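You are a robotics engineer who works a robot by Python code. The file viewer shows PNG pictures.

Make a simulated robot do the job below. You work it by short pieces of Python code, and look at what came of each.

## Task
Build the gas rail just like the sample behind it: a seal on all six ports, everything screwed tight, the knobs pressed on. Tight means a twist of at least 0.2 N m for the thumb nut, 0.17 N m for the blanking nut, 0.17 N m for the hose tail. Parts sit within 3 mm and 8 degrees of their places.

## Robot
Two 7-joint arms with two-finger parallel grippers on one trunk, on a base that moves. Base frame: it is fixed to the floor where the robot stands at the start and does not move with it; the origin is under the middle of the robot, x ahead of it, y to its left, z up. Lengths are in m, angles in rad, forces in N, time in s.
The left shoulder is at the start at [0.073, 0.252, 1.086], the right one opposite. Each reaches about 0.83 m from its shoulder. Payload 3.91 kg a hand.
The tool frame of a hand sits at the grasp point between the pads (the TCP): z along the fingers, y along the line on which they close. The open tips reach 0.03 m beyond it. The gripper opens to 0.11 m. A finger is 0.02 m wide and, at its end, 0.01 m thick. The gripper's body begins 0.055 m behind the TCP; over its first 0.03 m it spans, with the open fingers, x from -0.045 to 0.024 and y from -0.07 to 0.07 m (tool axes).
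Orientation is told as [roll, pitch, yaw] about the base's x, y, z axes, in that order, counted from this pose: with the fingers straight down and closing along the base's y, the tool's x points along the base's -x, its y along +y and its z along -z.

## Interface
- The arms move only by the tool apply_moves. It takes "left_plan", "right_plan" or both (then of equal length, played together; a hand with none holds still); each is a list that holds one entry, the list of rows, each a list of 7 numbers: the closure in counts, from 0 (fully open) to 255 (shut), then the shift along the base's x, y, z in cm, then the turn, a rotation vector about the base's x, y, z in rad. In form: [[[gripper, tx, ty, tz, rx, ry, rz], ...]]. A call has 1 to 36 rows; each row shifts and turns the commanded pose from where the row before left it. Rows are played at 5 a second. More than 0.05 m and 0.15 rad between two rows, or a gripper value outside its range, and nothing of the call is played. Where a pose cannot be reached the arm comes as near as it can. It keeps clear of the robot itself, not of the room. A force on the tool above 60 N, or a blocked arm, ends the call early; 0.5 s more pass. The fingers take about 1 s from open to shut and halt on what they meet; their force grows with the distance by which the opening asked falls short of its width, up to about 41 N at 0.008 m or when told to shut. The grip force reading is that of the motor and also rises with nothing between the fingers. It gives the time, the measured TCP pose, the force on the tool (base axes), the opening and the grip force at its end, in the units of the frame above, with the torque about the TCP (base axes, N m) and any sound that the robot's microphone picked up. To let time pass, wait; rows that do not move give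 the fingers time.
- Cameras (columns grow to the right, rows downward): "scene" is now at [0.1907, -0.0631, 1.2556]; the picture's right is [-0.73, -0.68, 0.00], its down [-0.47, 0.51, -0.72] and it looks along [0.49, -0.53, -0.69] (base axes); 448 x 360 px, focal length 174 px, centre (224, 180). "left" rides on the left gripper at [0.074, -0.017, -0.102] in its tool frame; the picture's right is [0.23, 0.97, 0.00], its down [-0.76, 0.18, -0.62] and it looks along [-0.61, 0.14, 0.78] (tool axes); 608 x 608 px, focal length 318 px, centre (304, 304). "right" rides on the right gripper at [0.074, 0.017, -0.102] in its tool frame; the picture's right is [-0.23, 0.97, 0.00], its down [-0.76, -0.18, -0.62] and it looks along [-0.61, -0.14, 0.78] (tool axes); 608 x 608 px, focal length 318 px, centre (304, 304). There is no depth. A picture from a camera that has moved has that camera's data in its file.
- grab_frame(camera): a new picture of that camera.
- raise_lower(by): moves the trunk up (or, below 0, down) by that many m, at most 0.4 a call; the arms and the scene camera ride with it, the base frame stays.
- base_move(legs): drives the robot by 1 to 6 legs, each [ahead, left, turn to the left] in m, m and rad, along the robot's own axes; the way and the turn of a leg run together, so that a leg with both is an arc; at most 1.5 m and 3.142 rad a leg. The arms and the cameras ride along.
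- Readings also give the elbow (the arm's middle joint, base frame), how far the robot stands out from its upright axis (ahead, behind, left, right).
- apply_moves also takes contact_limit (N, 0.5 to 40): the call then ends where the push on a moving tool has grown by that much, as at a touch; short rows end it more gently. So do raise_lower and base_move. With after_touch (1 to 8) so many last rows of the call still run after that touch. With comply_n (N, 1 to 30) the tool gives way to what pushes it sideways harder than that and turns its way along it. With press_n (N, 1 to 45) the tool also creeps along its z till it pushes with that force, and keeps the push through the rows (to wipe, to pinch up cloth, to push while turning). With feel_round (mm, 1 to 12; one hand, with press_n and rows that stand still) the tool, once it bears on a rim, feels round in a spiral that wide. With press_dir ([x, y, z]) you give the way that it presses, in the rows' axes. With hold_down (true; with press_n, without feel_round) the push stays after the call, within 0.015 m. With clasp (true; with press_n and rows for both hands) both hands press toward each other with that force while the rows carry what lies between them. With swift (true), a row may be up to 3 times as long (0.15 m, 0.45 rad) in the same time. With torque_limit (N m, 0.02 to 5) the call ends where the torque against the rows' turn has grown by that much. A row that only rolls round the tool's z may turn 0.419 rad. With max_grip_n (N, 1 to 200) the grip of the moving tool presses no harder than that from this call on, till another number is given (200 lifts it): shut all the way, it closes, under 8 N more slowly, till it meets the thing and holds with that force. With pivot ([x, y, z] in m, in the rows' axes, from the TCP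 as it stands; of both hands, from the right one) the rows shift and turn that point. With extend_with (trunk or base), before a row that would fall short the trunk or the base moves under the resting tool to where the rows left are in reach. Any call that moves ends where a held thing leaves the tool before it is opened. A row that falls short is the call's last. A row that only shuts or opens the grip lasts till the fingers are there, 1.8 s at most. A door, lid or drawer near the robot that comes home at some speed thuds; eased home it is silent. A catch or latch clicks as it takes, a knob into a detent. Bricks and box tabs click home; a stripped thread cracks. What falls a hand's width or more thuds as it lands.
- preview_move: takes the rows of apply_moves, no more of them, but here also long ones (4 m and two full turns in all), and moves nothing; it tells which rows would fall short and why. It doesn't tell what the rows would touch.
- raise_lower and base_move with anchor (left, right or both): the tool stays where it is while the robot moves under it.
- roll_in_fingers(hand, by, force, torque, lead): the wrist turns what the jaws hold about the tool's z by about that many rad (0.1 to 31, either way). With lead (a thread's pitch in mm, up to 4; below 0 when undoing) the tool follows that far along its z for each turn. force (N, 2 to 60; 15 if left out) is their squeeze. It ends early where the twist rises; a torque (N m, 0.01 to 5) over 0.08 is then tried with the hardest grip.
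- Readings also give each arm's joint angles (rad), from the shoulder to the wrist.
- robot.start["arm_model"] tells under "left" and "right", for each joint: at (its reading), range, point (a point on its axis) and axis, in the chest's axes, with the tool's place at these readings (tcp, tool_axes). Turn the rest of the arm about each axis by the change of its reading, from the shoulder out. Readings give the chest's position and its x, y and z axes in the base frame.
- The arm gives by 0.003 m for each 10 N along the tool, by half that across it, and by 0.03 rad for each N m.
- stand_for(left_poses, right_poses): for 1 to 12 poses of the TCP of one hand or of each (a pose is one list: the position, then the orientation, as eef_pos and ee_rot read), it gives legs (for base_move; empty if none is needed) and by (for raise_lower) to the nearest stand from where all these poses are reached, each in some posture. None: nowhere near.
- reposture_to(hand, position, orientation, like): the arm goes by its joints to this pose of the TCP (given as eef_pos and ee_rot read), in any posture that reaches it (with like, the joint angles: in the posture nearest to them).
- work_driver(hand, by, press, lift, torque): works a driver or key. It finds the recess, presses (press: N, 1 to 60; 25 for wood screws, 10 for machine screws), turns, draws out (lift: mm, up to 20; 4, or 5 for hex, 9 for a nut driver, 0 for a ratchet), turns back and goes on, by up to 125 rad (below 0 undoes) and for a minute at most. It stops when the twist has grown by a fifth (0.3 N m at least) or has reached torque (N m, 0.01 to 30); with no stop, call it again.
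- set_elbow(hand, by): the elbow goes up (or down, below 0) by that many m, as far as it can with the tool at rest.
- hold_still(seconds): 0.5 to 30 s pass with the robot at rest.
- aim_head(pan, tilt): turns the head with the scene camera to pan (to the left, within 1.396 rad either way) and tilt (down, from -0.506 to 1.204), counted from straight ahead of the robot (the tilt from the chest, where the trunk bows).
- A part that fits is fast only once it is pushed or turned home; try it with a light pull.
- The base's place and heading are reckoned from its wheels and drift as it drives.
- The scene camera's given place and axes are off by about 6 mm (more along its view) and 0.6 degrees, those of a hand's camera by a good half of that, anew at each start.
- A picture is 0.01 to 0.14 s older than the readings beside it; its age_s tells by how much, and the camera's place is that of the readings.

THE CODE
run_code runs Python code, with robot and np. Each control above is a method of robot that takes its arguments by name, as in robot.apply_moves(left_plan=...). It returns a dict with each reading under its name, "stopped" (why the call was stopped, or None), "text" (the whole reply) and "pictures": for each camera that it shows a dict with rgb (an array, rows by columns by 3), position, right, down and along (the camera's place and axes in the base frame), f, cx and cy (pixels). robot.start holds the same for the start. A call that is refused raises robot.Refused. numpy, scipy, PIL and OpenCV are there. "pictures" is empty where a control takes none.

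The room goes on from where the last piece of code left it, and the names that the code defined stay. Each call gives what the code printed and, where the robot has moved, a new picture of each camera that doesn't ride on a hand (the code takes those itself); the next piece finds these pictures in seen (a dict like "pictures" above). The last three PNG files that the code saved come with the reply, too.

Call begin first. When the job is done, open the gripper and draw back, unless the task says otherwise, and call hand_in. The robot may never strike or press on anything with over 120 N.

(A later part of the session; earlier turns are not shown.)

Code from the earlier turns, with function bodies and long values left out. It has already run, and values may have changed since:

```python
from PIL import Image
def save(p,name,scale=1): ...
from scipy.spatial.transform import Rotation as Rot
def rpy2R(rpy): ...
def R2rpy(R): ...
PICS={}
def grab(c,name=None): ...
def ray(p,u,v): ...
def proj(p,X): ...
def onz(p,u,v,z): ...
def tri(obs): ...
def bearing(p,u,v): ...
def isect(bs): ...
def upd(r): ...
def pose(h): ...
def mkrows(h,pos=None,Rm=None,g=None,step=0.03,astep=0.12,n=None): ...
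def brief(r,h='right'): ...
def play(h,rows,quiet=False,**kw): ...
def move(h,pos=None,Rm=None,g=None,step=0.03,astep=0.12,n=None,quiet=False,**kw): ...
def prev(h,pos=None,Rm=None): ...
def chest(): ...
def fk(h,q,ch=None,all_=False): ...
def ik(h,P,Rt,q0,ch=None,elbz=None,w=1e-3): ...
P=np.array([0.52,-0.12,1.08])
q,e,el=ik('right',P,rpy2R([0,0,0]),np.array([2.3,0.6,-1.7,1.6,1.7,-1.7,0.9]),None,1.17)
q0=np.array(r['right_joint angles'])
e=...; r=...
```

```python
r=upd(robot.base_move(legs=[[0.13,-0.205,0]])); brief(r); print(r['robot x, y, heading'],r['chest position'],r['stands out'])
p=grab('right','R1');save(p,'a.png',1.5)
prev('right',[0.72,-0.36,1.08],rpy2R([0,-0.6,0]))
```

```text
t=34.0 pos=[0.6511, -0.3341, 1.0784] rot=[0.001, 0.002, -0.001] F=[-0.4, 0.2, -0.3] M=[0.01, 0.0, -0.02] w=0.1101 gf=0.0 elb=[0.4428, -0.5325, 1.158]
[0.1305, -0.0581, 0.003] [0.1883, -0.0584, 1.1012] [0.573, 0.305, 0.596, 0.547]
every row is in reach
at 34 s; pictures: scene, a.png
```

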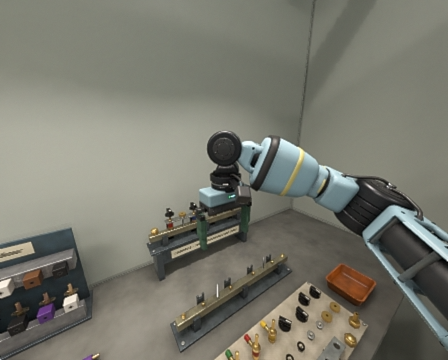

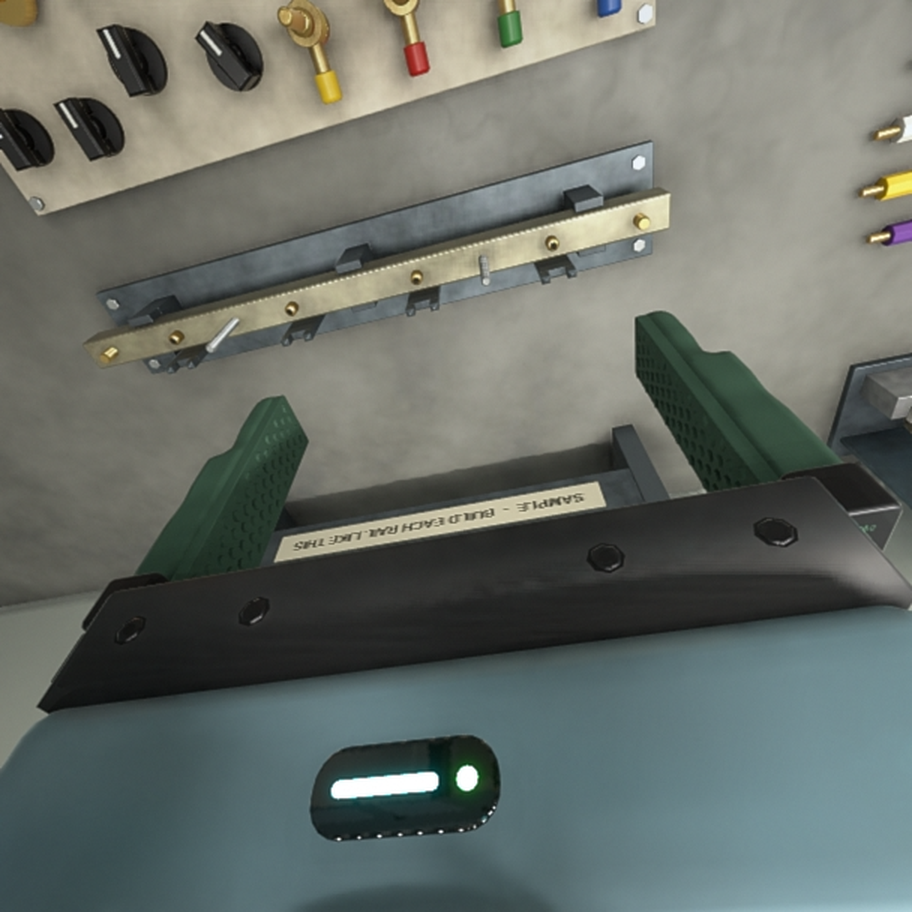

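```python
def show(p,name,box=None,scale=1.5,rot=True):
    im=Image.fromarray(p['rgb'])
    if box: im=im.crop(box)
    im=im.resize((int(im.width*scale),int(im.height*scale)),Image.BICUBIC)
    if rot: im=im.rotate(180)
    im.save(name)
prev('right',[0.76,-0.38,1.08],rpy2R([0,-0.75,0]))
r=move('right',[0.76,-0.38,1.08],rpy2R([0,-0.75,0])); print(r['right_joint angles'])
p=grab('right','Sm1');show(p,'a.png',(0,0,608,400),2.5)
```

```text
every row is in reach
t=35.7 pos=[0.7605, -0.3794, 1.0809] rot=[-0.001, -0.749, -0.001] F=[0.3, 0.0, 0.5] M=[-0.02, 0.0, 0.0] w=0.1101 gf=0.0 elb=[0.4074, -0.5734, 1.1317] | right joints allow a turn about the tool's z of: [2.269, -3.84]
[2.269, 0.988, -1.405, 1.773, 1.19, -1.323, 0.806]
at 36 s; pictures: scene, a.png
```

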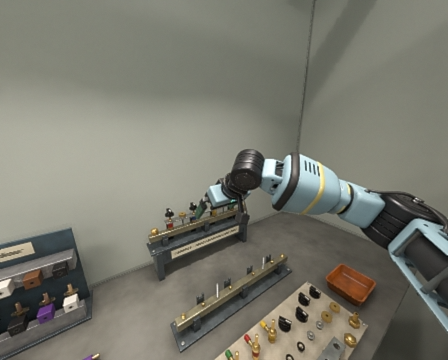

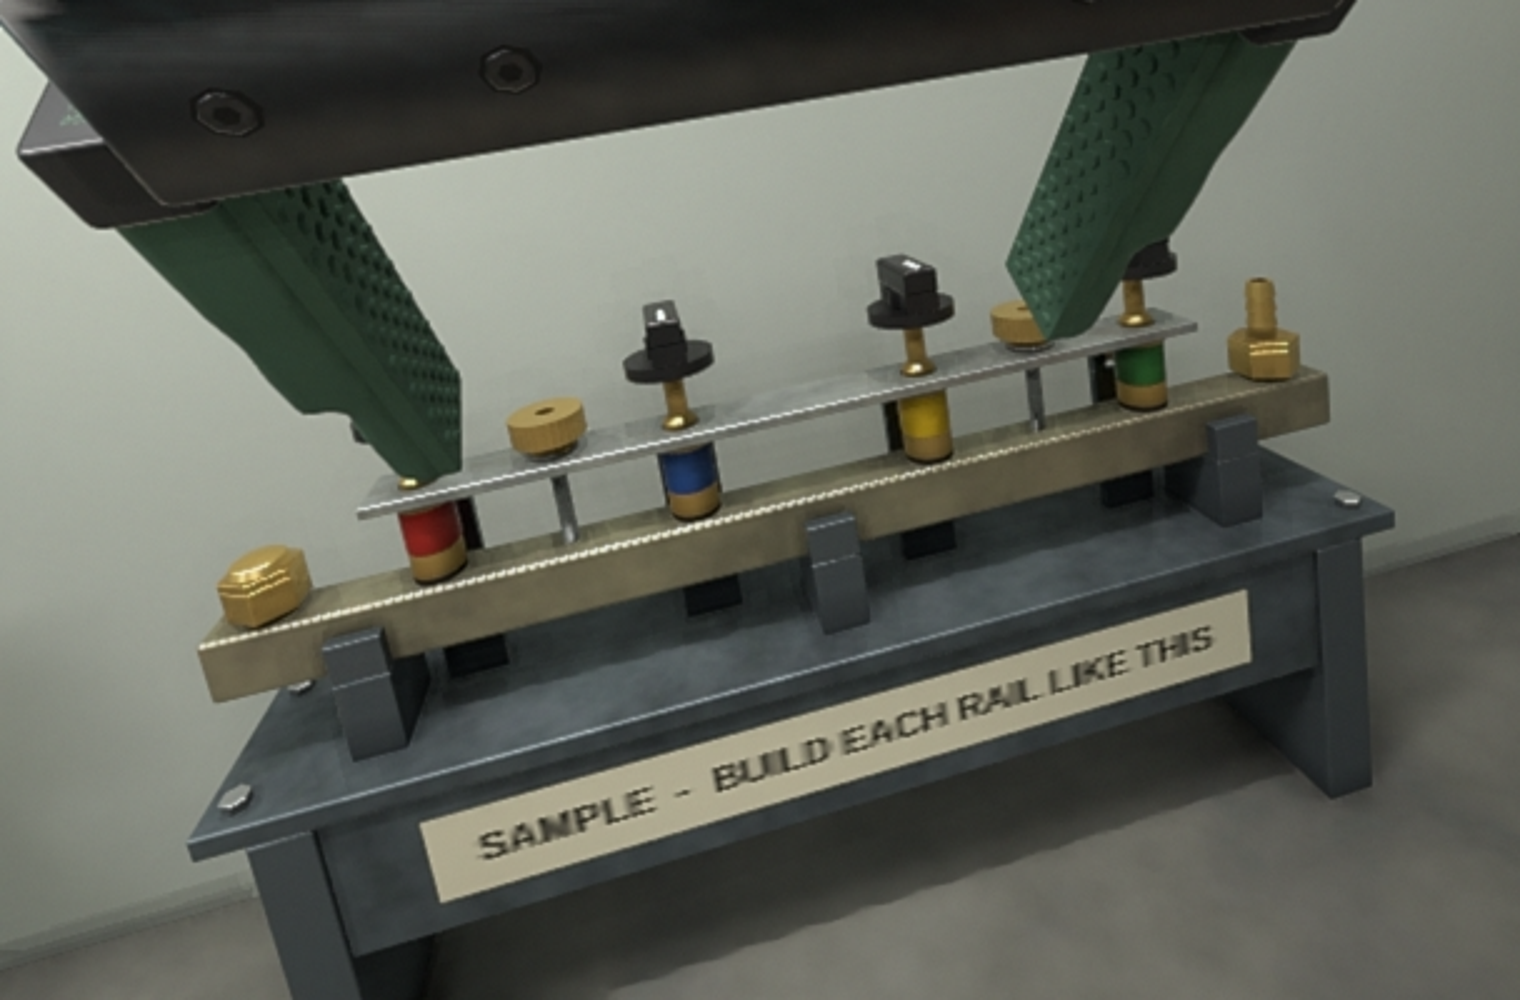

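```python
r=move('right',[0.77,-0.27,1.10],rpy2R([0,-0.8,0]))
p=grab('right','Sm2');show(p,'a.png',(0,0,608,400),2.5)
Image.fromarray(p['rgb']).save('Sm2.png')
Image.fromarray(PICS['Sm1']['rgb']).save('Sm1.png')
show(p,'a.png',(0,0,608,400),2.5)
```

```text
t=37.0 pos=[0.7691, -0.2704, 1.1] rot=[-0.003, -0.799, 0.003] F=[0.1, -0.2, -0.8] M=[0.03, -0.02, 0.04] w=0.1101 gf=0.1 elb=[0.4609, -0.5134, 1.1488] | right joints allow a turn about the tool's z of: [3.142, -4.189]
at 37 s; pictures: scene, Sm2.png, Sm1.png, a.png
```

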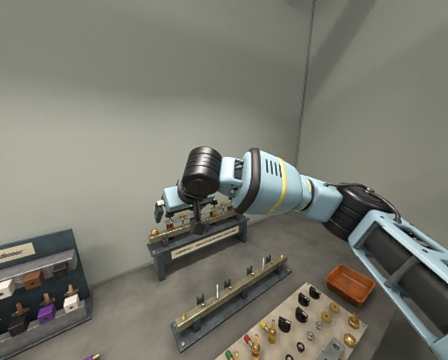

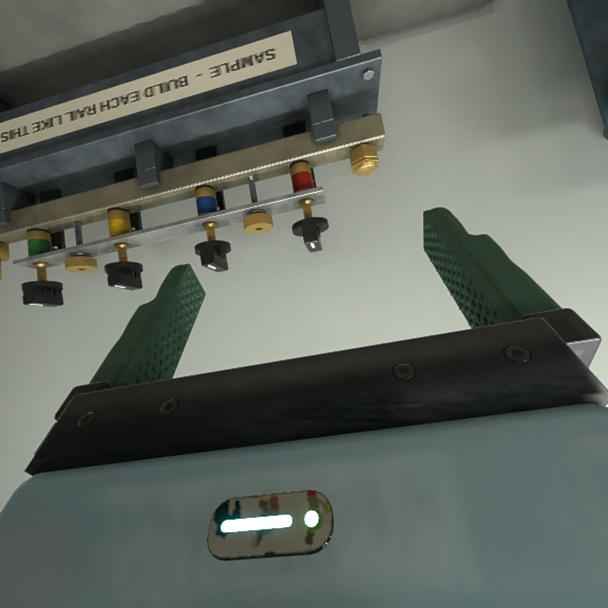

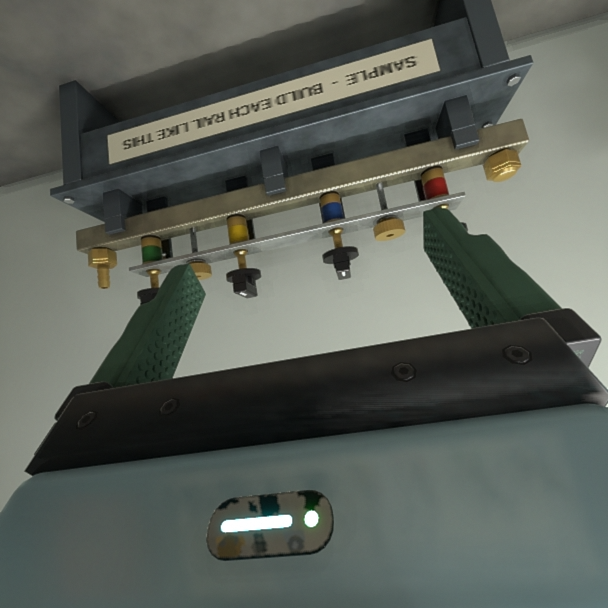

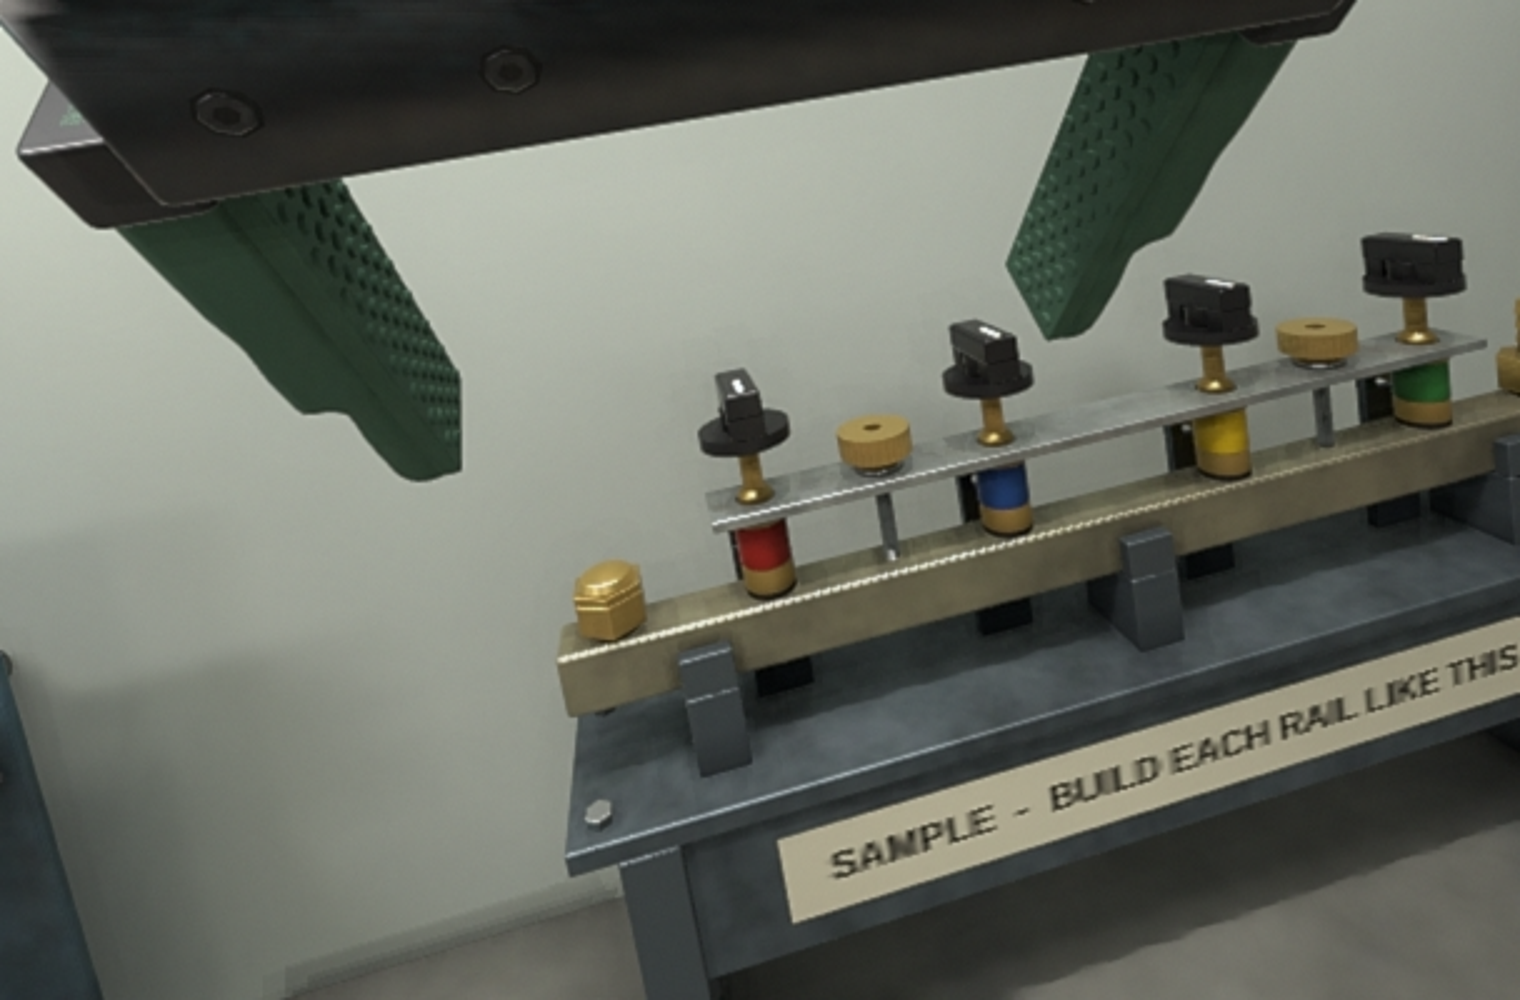

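```python
def D(p,X,Y,box=(0,0,608,400),s=2.5): return (p,box[2]-X/s,box[3]-Y/s)
a,b=PICS['Sm1'],PICS['Sm2']
for n,(A,B) in dict(blank=((260,560),(607,572)),nut1=((544,411),(872,427)),knobB=((660,316),(989,331)),knobY=((910,265),(1222,283)),railcornertop=((199,649),(558,661)),railcornerbot=((213,702),(569,715)),bolt=((234,796),(597,811)),barcorner=((358,511),(713,524)),bluecollar=((679,423),(995,437))).items():
    print(n,tri([D(a,*A),D(b,*B)]))
```

```text
blank (array([ 0.9041, -0.2218,  0.988 ]), [array([-0.1,  0.9]), array([ 0., -1.])])
nut1 (array([ 0.905 , -0.3188,  1.0176]), [array([0. , 0.3]), array([ 0. , -0.4])])
knobB (array([ 0.8983, -0.3628,  1.0443]), [array([0.1, 0.7]), array([-0. , -0.7])])
knobY (array([ 0.8953, -0.4499,  1.0458]), [array([0. , 0.2]), array([ 0. , -0.2])])
railcornertop (array([ 0.895 , -0.2027,  0.9673]), [array([-0.2,  0.8]), array([ 0.1, -0.9])])
railcornerbot (array([ 0.8939, -0.2029,  0.9491]), [array([-0.2,  0.8]), array([ 0.1, -0.9])])
bolt (array([ 0.8833, -0.2076,  0.9229]), [array([-0.2,  0.7]), array([ 0.1, -0.7])])
barcorner (array([ 0.893 , -0.2588,  1.0016]), [array([-0. ,  0.5]), array([ 0. , -0.6])])
bluecollar (array([ 0.905 , -0.3627,  1.0039]), [array([0.1, 0.7]), array([-0.1, -0.8])])
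at 37 s; pictures: none, as the robot has not moved
```

```python
r=move('right',[0.83,-0.29,1.085],rpy2R([0,-0.85,0]))
p=grab('right','Sm3');show(p,'a.png',(100,40,500,300),3.8)
r=move('right',[0.83,-0.47,1.085],rpy2R([0,-0.85,0]));print(r['stands out'])
p=grab('right','Sm4');show(p,'b.png',(60,40,460,300),3.8)
```

```text
t=38.1 pos=[0.8308, -0.289, 1.0876] rot=[0.006, -0.851, -0.005] F=[0.1, 0.2, 0.5] M=[0.02, 0.0, 0.0] w=0.1101 gf=0.1 elb=[0.4782, -0.4983, 1.1306] | right joints allow a turn about the tool's z of: [3.142, -4.014]
t=40.0 pos=[0.8307, -0.4712, 1.0821] rot=[0.007, -0.852, -0.003] F=[0.4, 0.2, -0.6] M=[-0.02, -0.04, 0.04] w=0.1101 gf=0.0 elb=[0.4093, -0.5701, 1.115] | right joints allow a turn about the tool's z of: [2.618, -3.491]
[0.728, 0.306, 0.596, 0.582]
at 40 s; pictures: scene, a.png, b.png
```

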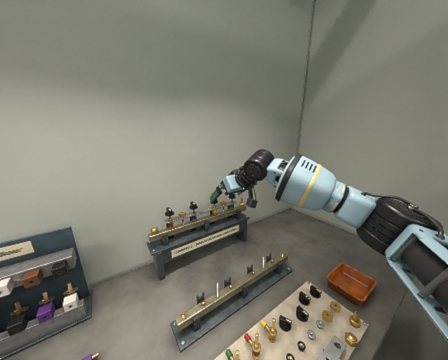

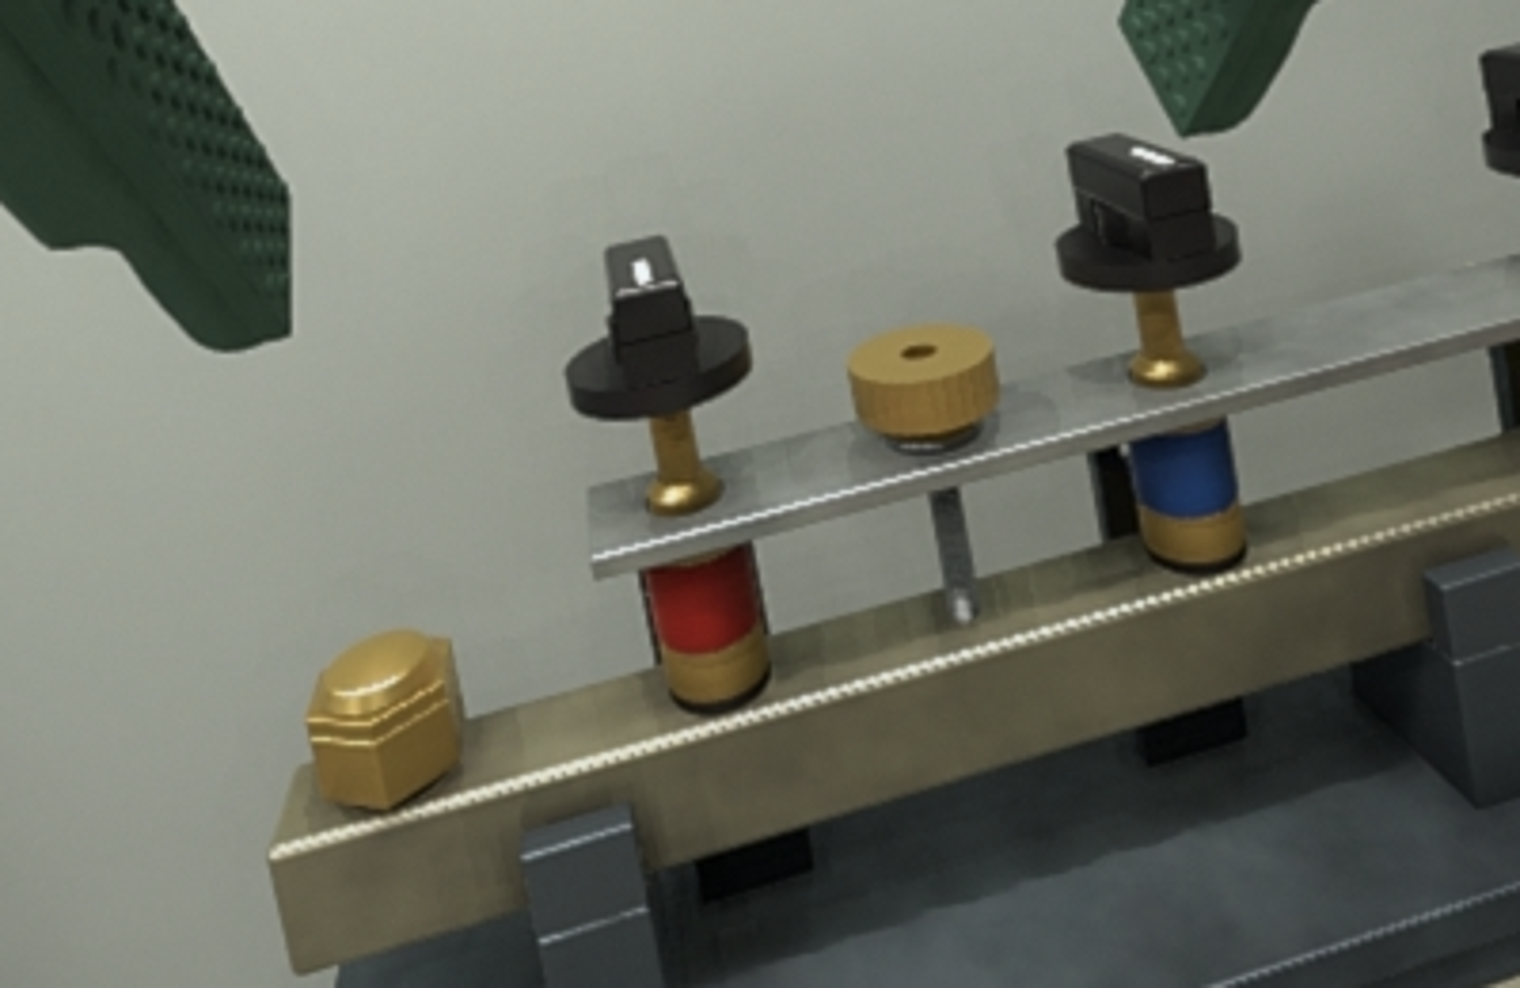

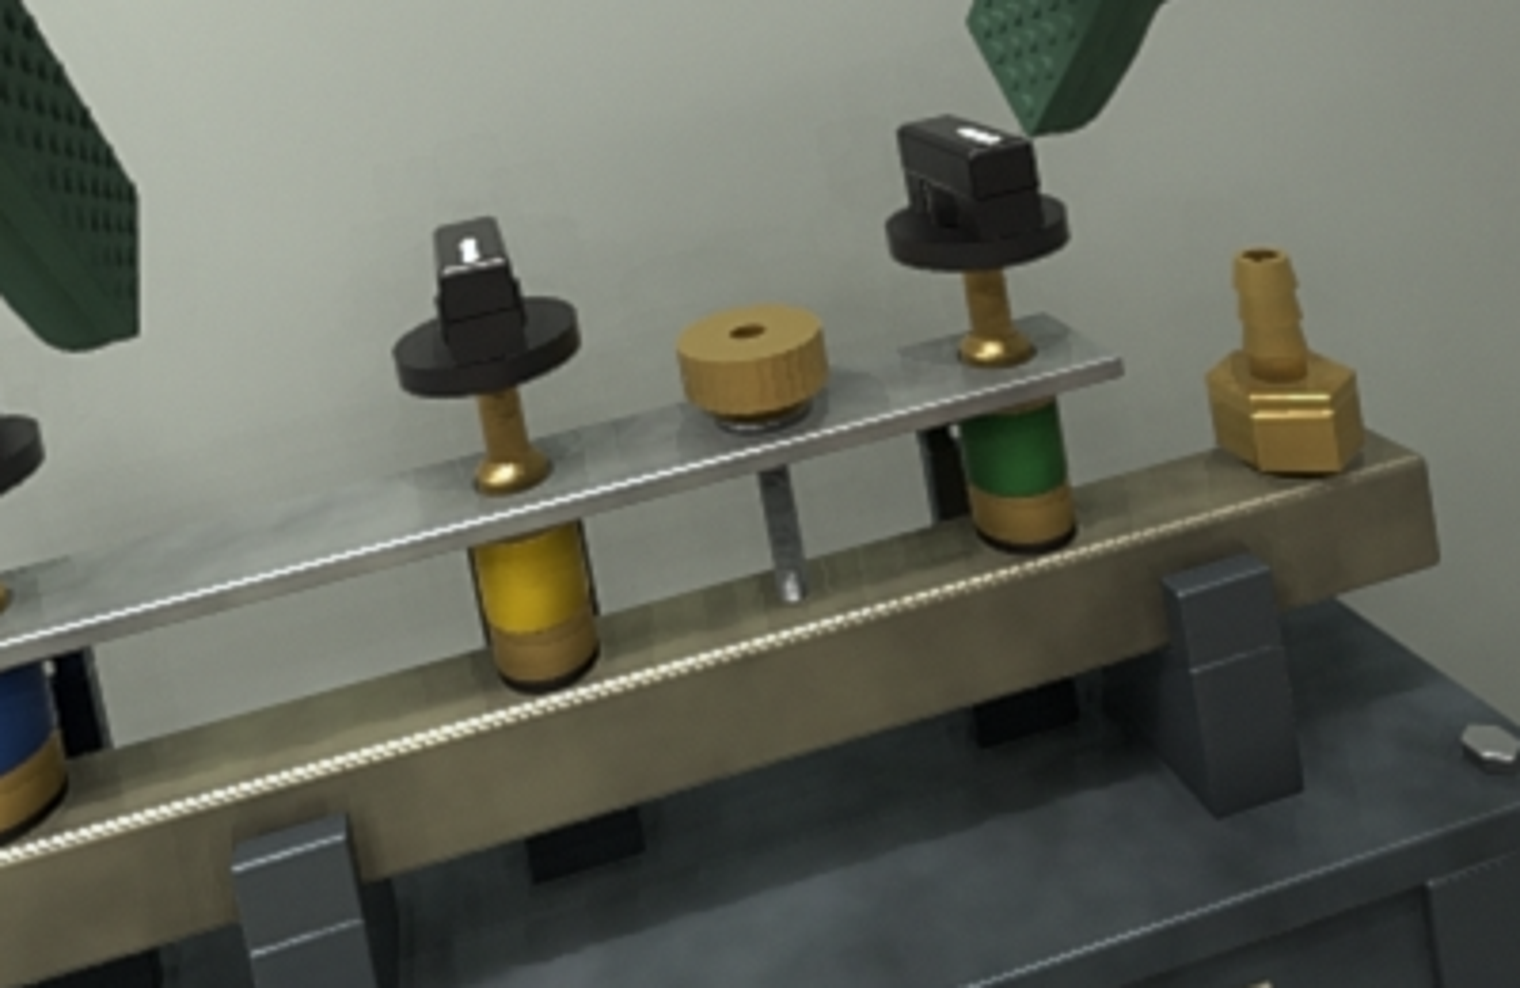

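```python
def shelf_clear(el): 
    return float(np.hypot(max(0,el[0]-0.24),max(0,el[1]+0.64)))
def go(h,pos=None,Rm=None,g=None,chunk=0.08,quiet=False,**kw):
    p0,Ra=pose(h); pos=p0 if pos is None else np.asarray(pos,float); Rm=Ra if Rm is None else Rm
    rv=Rot.from_matrix(Rm@Ra.T).as_rotvec()
    n=int(max(1,np.ceil(np.linalg.norm(pos-p0)/chunk),np.ceil(np.linalg.norm(rv)/0.5)))
    for i in range(1,n+1):
        r=move(h,p0+(pos-p0)*i/n,Rot.from_rotvec(rv*i/n).as_matrix()@Ra,g,quiet=True,**kw)
        if r.get('stopped'): break
        if h=='right' and shelf_clear(r['right_elbow'])<0.105:
            brief(r,h); raise RuntimeError('elbow near shelf')
    if not quiet: brief(r,h); print('  q',r[h+'_joint angles'])
    return r
r=go('right',[0.72,-0.36,1.08],rpy2R([0,-0.6,0]))
r=go('right',[0.52,-0.29,0.94],rpy2R([0,0.1,0]))
p=grab('right','B1');show(p,'a.png',(0,0,608,400),2.5)
```

```text
t=42.1 pos=[0.7199, -0.3613, 1.0797] rot=[0.002, -0.599, -0.003] F=[0.5, -0.7, 0.2] M=[0.0, 0.04, 0.0] w=0.1101 gf=0.1 elb=[0.414, -0.5716, 1.1331] | right joints allow a turn about the tool's z of: [2.094, -3.84]
  q [2.278, 0.972, -1.342, 1.831, 1.307, -1.508, 0.841]
t=47.5 pos=[0.5207, -0.2908, 0.9424] rot=[0.001, 0.109, -0.002] F=[0.7, -0.2, 0.0] M=[0.01, -0.01, -0.01] w=0.1101 gf=0.0 elb=[0.4172, -0.57, 1.0945] | right joints allow a turn about the tool's z of: [1.745, -4.189]
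  q [2.124, 0.979, -1.44, 2.218, 1.772, -1.712, 1.258]
at 48 s; pictures: scene, a.png
```

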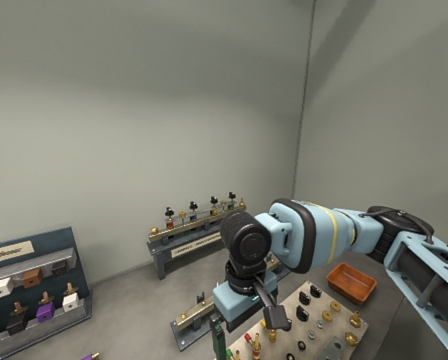

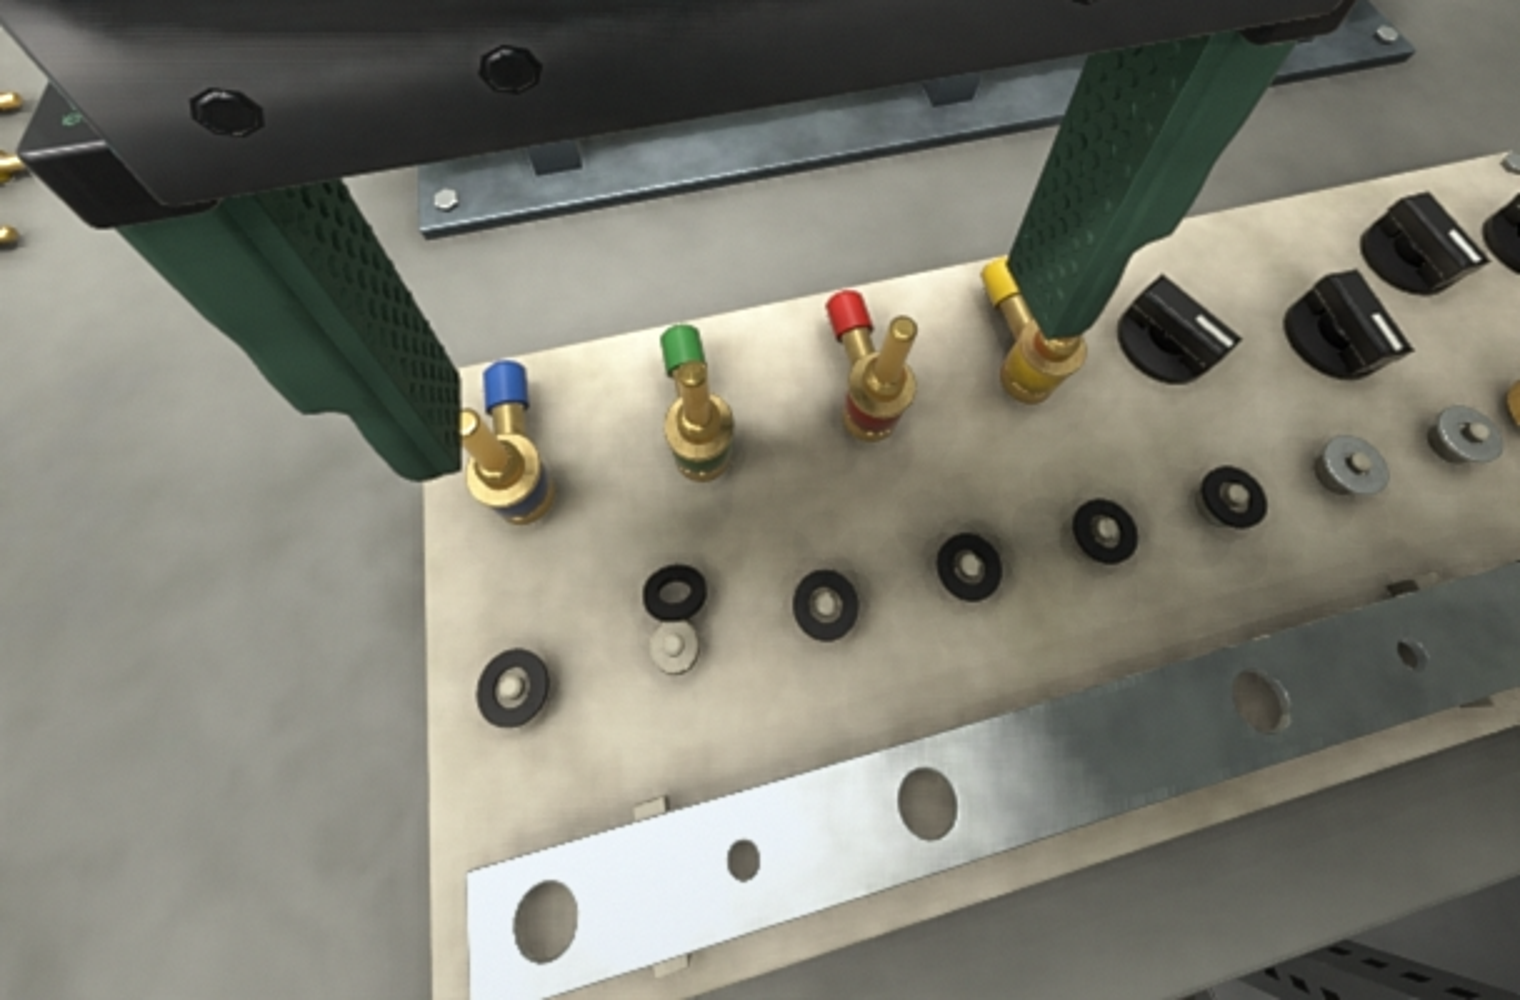

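```python
r=upd(robot.set_elbow(hand='right',by=0.08)); brief(r); print(r['right_joint angles'])
r=go('right',[0.54,-0.40,0.94],rpy2R([0,0.1,0]),chunk=0.04)
p=grab('right','B2');show(p,'a.png',(0,0,608,400),2.5)
```

```text
t=48.9 pos=[0.5206, -0.2909, 0.9423] rot=[0.002, 0.109, -0.002] F=[0.2, 0.8, 0.5] M=[0.03, -0.01, 0.02] w=0.1101 gf=0.0 elb=[0.4029, -0.5628, 1.1713]
[2.527, 0.951, -1.929, 2.217, 1.866, -1.459, 1.196]
t=51.4 pos=[0.5403, -0.3985, 0.9411] rot=[0.0, 0.101, -0.002] F=[0.3, 0.6, 1.3] M=[0.03, 0.01, 0.01] w=0.1101 gf=0.0 elb=[0.3373, -0.6139, 1.1399] | right joints allow a turn about the tool's z of: [2.094, -3.84]
Traceback (most recent call last):
  File "code19", line 3, in <module>
    r=go('right',[0.54,-0.40,0.94],rpy2R([0,0.1,0]),chunk=0.04)
  File "code18", line 12, in go
    brief(r,h); raise RuntimeError('elbow near shelf')
                ^^^^^^^^^^^^^^^^^^^^^^^^^^^^^^^^^^^^^^
RuntimeError: elbow near shelf
at 51 s; pictures: scene
```

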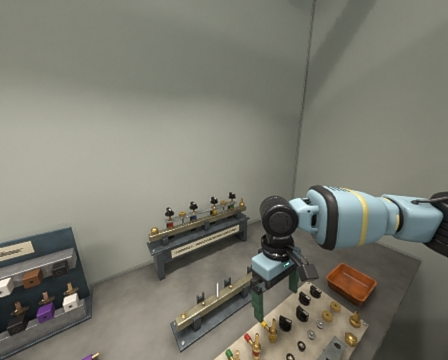

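```python
r=move('right',[0.56,-0.36,1.0],rpy2R([0,0.0,0]))
r=upd(robot.base_move(legs=[[0.045,0.11,0]])); brief(r); print(r['robot x, y, heading'],r['chest position'],r['stands out'])
r=upd(robot.raise_lower(by=0.06)); brief(r); print(r['robot x, y, heading'],r['chest position'],r['chest axes'],r['stands out'])
print(fk('right',r['right_joint angles'],None,True)[2][1])
```

```text
t=52.4 pos=[0.5611, -0.362, 1.0001] rot=[-0.001, 0.001, 0.002] F=[-0.1, 0.3, -0.2] M=[-0.05, 0.04, 0.01] w=0.1101 gf=0.1 elb=[0.3599, -0.5984, 1.1724] | right joints allow a turn about the tool's z of: [2.094, -3.84]
t=54.1 pos=[0.6054, -0.2514, 0.9998] rot=[0.0, 0.001, 0.0] F=[-0.2, -0.5, 0.1] M=[0.03, 0.0, 0.05] w=0.1101 gf=0.2 elb=[0.4018, -0.4809, 1.171]
[0.1767, 0.0556, -0.006] [0.2306, 0.054, 1.1005] [0.481, 0.306, 0.595, 0.609]
t=55.5 pos=[0.6053, -0.2489, 1.06] rot=[0.003, 0.002, 0.001] F=[-0.3, 0.1, -0.4] M=[-0.01, -0.01, 0.05] w=0.1101 gf=0.0 elb=[0.4242, -0.4738, 1.1425]
[0.1769, 0.056, -0.006] [0.218, 0.0537, 1.1615] [[0.9043, -0.0024, -0.4268], [0.0026, 1.0, 0.0], [0.4268, -0.0012, 0.9043]] [0.481, 0.285, 0.589, 0.604]
[ 0.2354 -0.1983  1.153 ]
at 55 s; pictures: scene
```

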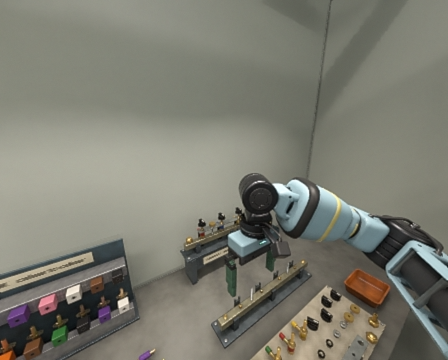

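```python
for P in ([0.68,-0.60,0.87],[0.68,-0.60,0.95],[0.68,-0.21,0.87],[0.49,-0.22,0.82],[0.43,-0.36,0.83],[0.44,-0.61,0.83],[0.56,-0.61,0.83]):
    print(P,end=' ');prev('right',P,rpy2R([0,0,0]))
r=go('right',[0.53,-0.42,0.95],rpy2R([0,0.1,0]))
p=grab('right','B2');show(p,'a.png',(0,0,608,400),2.5)
r=go('right',[0.52,-0.55,0.94],rpy2R([0,0.1,0]))
p=grab('right','B3');show(p,'b.png',(0,0,608,400),2.5)
```

```text
[0.68, -0.6, 0.87] every row is in reach
[0.68, -0.6, 0.95] every row is in reach
[0.68, -0.21, 0.87] every row is in reach
[0.49, -0.22, 0.82] every row is in reach
[0.43, -0.36, 0.83] every row is in reach
[0.44, -0.61, 0.83] every row is in reach
[0.56, -0.61, 0.83] every row is in reach
t=59.3 pos=[0.5301, -0.4202, 0.9511] rot=[-0.004, 0.103, 0.002] F=[0.3, -0.3, -0.5] M=[-0.02, 0.0, 0.01] w=0.1101 gf=0.1 elb=[0.2593, -0.5323, 1.1463] | right joints allow a turn about the tool's z of: [2.443, -3.316]
  q [1.662, 1.583, -1.243, 2.053, 1.604, -1.634, 0.466]
t=61.4 pos=[0.5205, -0.5504, 0.9388] rot=[-0.002, 0.103, 0.002] F=[0.6, 0.0, 0.2] M=[-0.01, 0.01, 0.0] w=0.1101 gf=0.0 elb=[0.233, -0.5314, 1.1639] | right joints allow a turn about the tool's z of: [2.967, -2.967]
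  q [1.588, 1.679, -1.239, 1.716, 1.604, -1.569, 0.038]
at 61 s; pictures: scene, a.png, b.png
```

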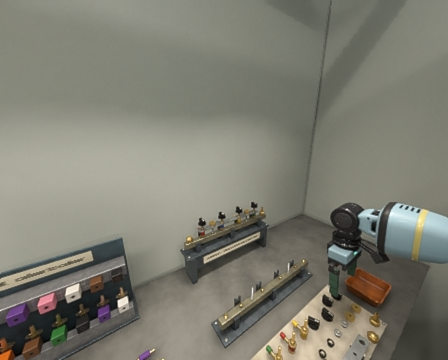

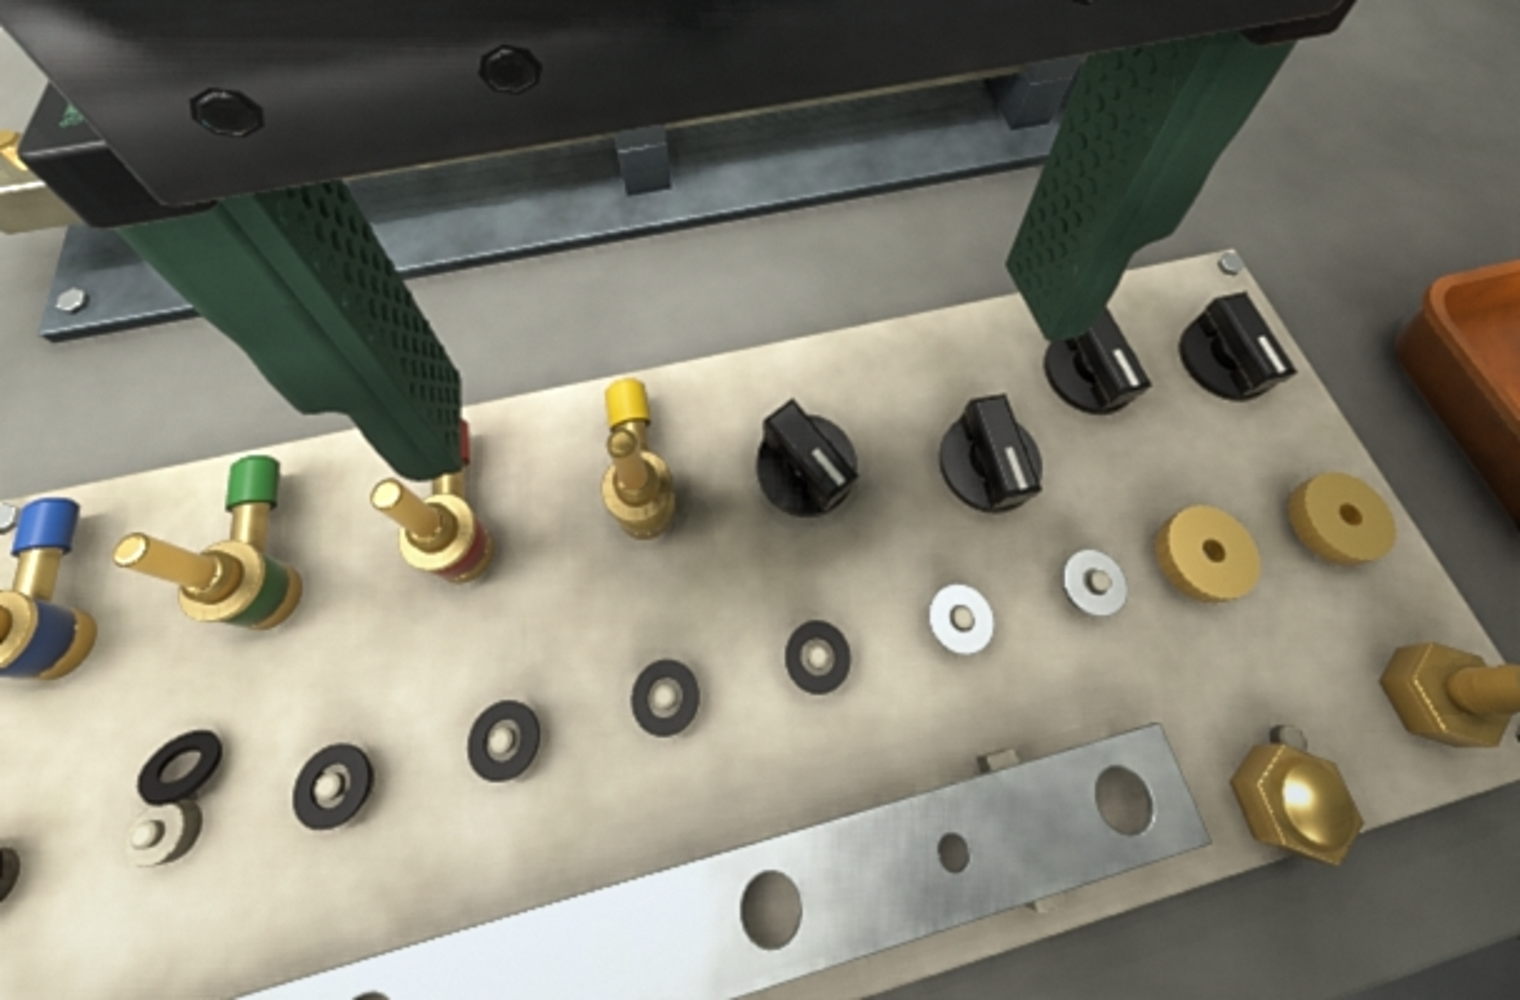

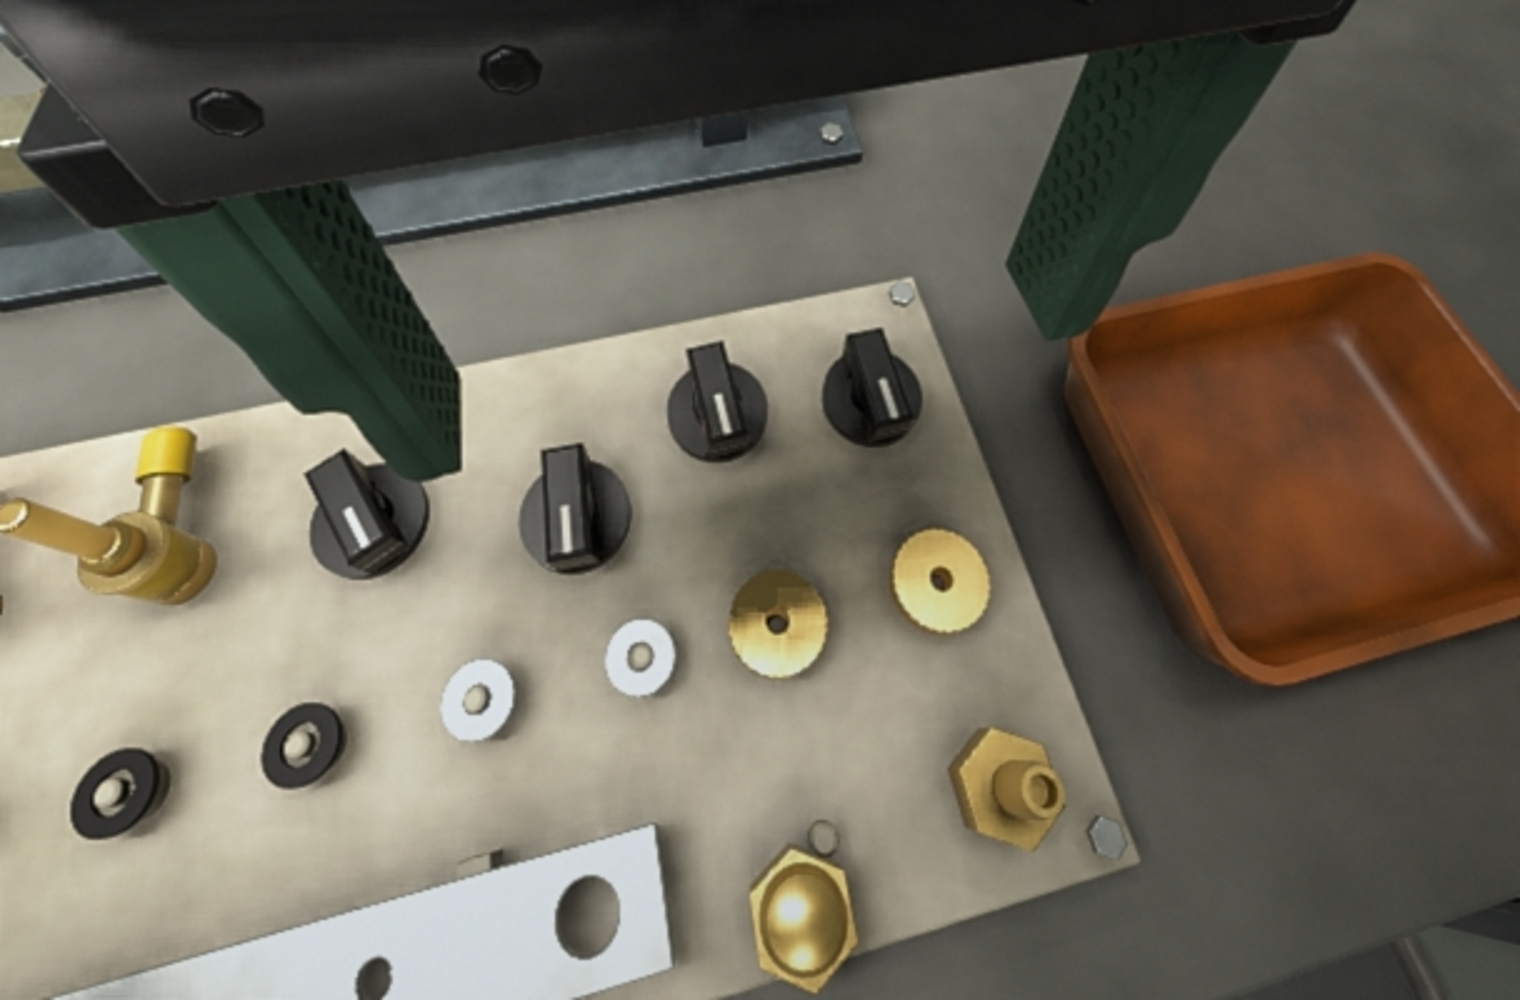

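```python
def shot(name,h='right',settle=0.5):
    r=upd(robot.hold_still(seconds=settle))
    p=grab(h,name); p['tcp']=np.array(r[h+'_eef_pos']); p['rpy']=np.array(r[h+'_ee_rot']); p['hand']=h; p['w']=r[h+'_grip_width']
    return p
CAL=[]
views=[([0.52,-0.55,0.94],[0,0,0]),([0.50,-0.53,0.93],[0,0,0.7]),([0.50,-0.53,0.93],[0,0,-0.7]),([0.50,-0.47,0.93],[0,0,-1.5]),([0.50,-0.40,0.93],[0,0,0]),([0.49,-0.42,0.93],[0,0,1.5]),([0.50,-0.42,1.0],[0,0,0]),([0.52,-0.36,0.94],[0,-0.3,0.0]),([0.48,-0.30,0.93],[0,0,0]),([0.5,-0.33,0.93],[0,0,0.8]),([0.5,-0.33,0.93],[0,0,-0.8]),([0.49,-0.25,0.93],[0,0,0])]
for i,(P,e) in enumerate(views):
    r=go('right',P,rpy2R(e),quiet=True,chunk=0.15); 
    p=shot('C%d'%i); CAL.append('C%d'%i); print(i,p['tcp'],p['rpy'],r.get('stopped'),r['right_elbow'])
im=np.vstack([np.hstack([PICS['C%d'%(4*j+i)]['rgb'][:400][::-1,::-1] for i in range(4)]) for j in range(3)])
Image.fromarray(im).save('a.png')
```

```text
0 [ 0.5197 -0.5502  0.942 ] [0.006 0.    0.004] None [0.2144, -0.531, 1.1669]
1 [ 0.499  -0.5313  0.9302] [-0.005  0.002  0.696] None [0.1962, -0.5265, 1.1768]
2 [ 0.4989 -0.5292  0.9296] [-0.002 -0.001 -0.699] None [0.1936, -0.5274, 1.1762]
3 [ 0.4987 -0.4691  0.9289] [ 0.004  0.    -1.493] None [0.2019, -0.5286, 1.1747]
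4 [ 0.4999 -0.3996  0.9283] [ 0.     0.003 -0.004] None [0.2214, -0.5294, 1.1629]
5 [ 0.4888 -0.4198  0.9292] [ 0.    -0.001  1.498] None [0.2053, -0.5306, 1.1726]
6 [ 0.5014 -0.4193  0.999 ] [0.004 0.003 0.006] None [0.2137, -0.5292, 1.1731]
7 [ 0.5191 -0.3609  0.9401] [ 0.002 -0.305 -0.004] None [0.2097, -0.5306, 1.1725]
8 [ 0.4791 -0.3009  0.9296] [0.003 0.003 0.005] None [0.2744, -0.5295, 1.1501]
9 [ 0.5006 -0.329   0.9305] [0.001 0.    0.799] None [0.2672, -0.5303, 1.1481]
10 [ 0.5008 -0.3294  0.9312] [ 0.004 -0.001 -0.8  ] None [0.2652, -0.5312, 1.15]
11 [ 0.4892 -0.2482  0.9318] [-0.001  0.004  0.003] None [0.3355, -0.5134, 1.1184]
at 101 s; pictures: scene
```

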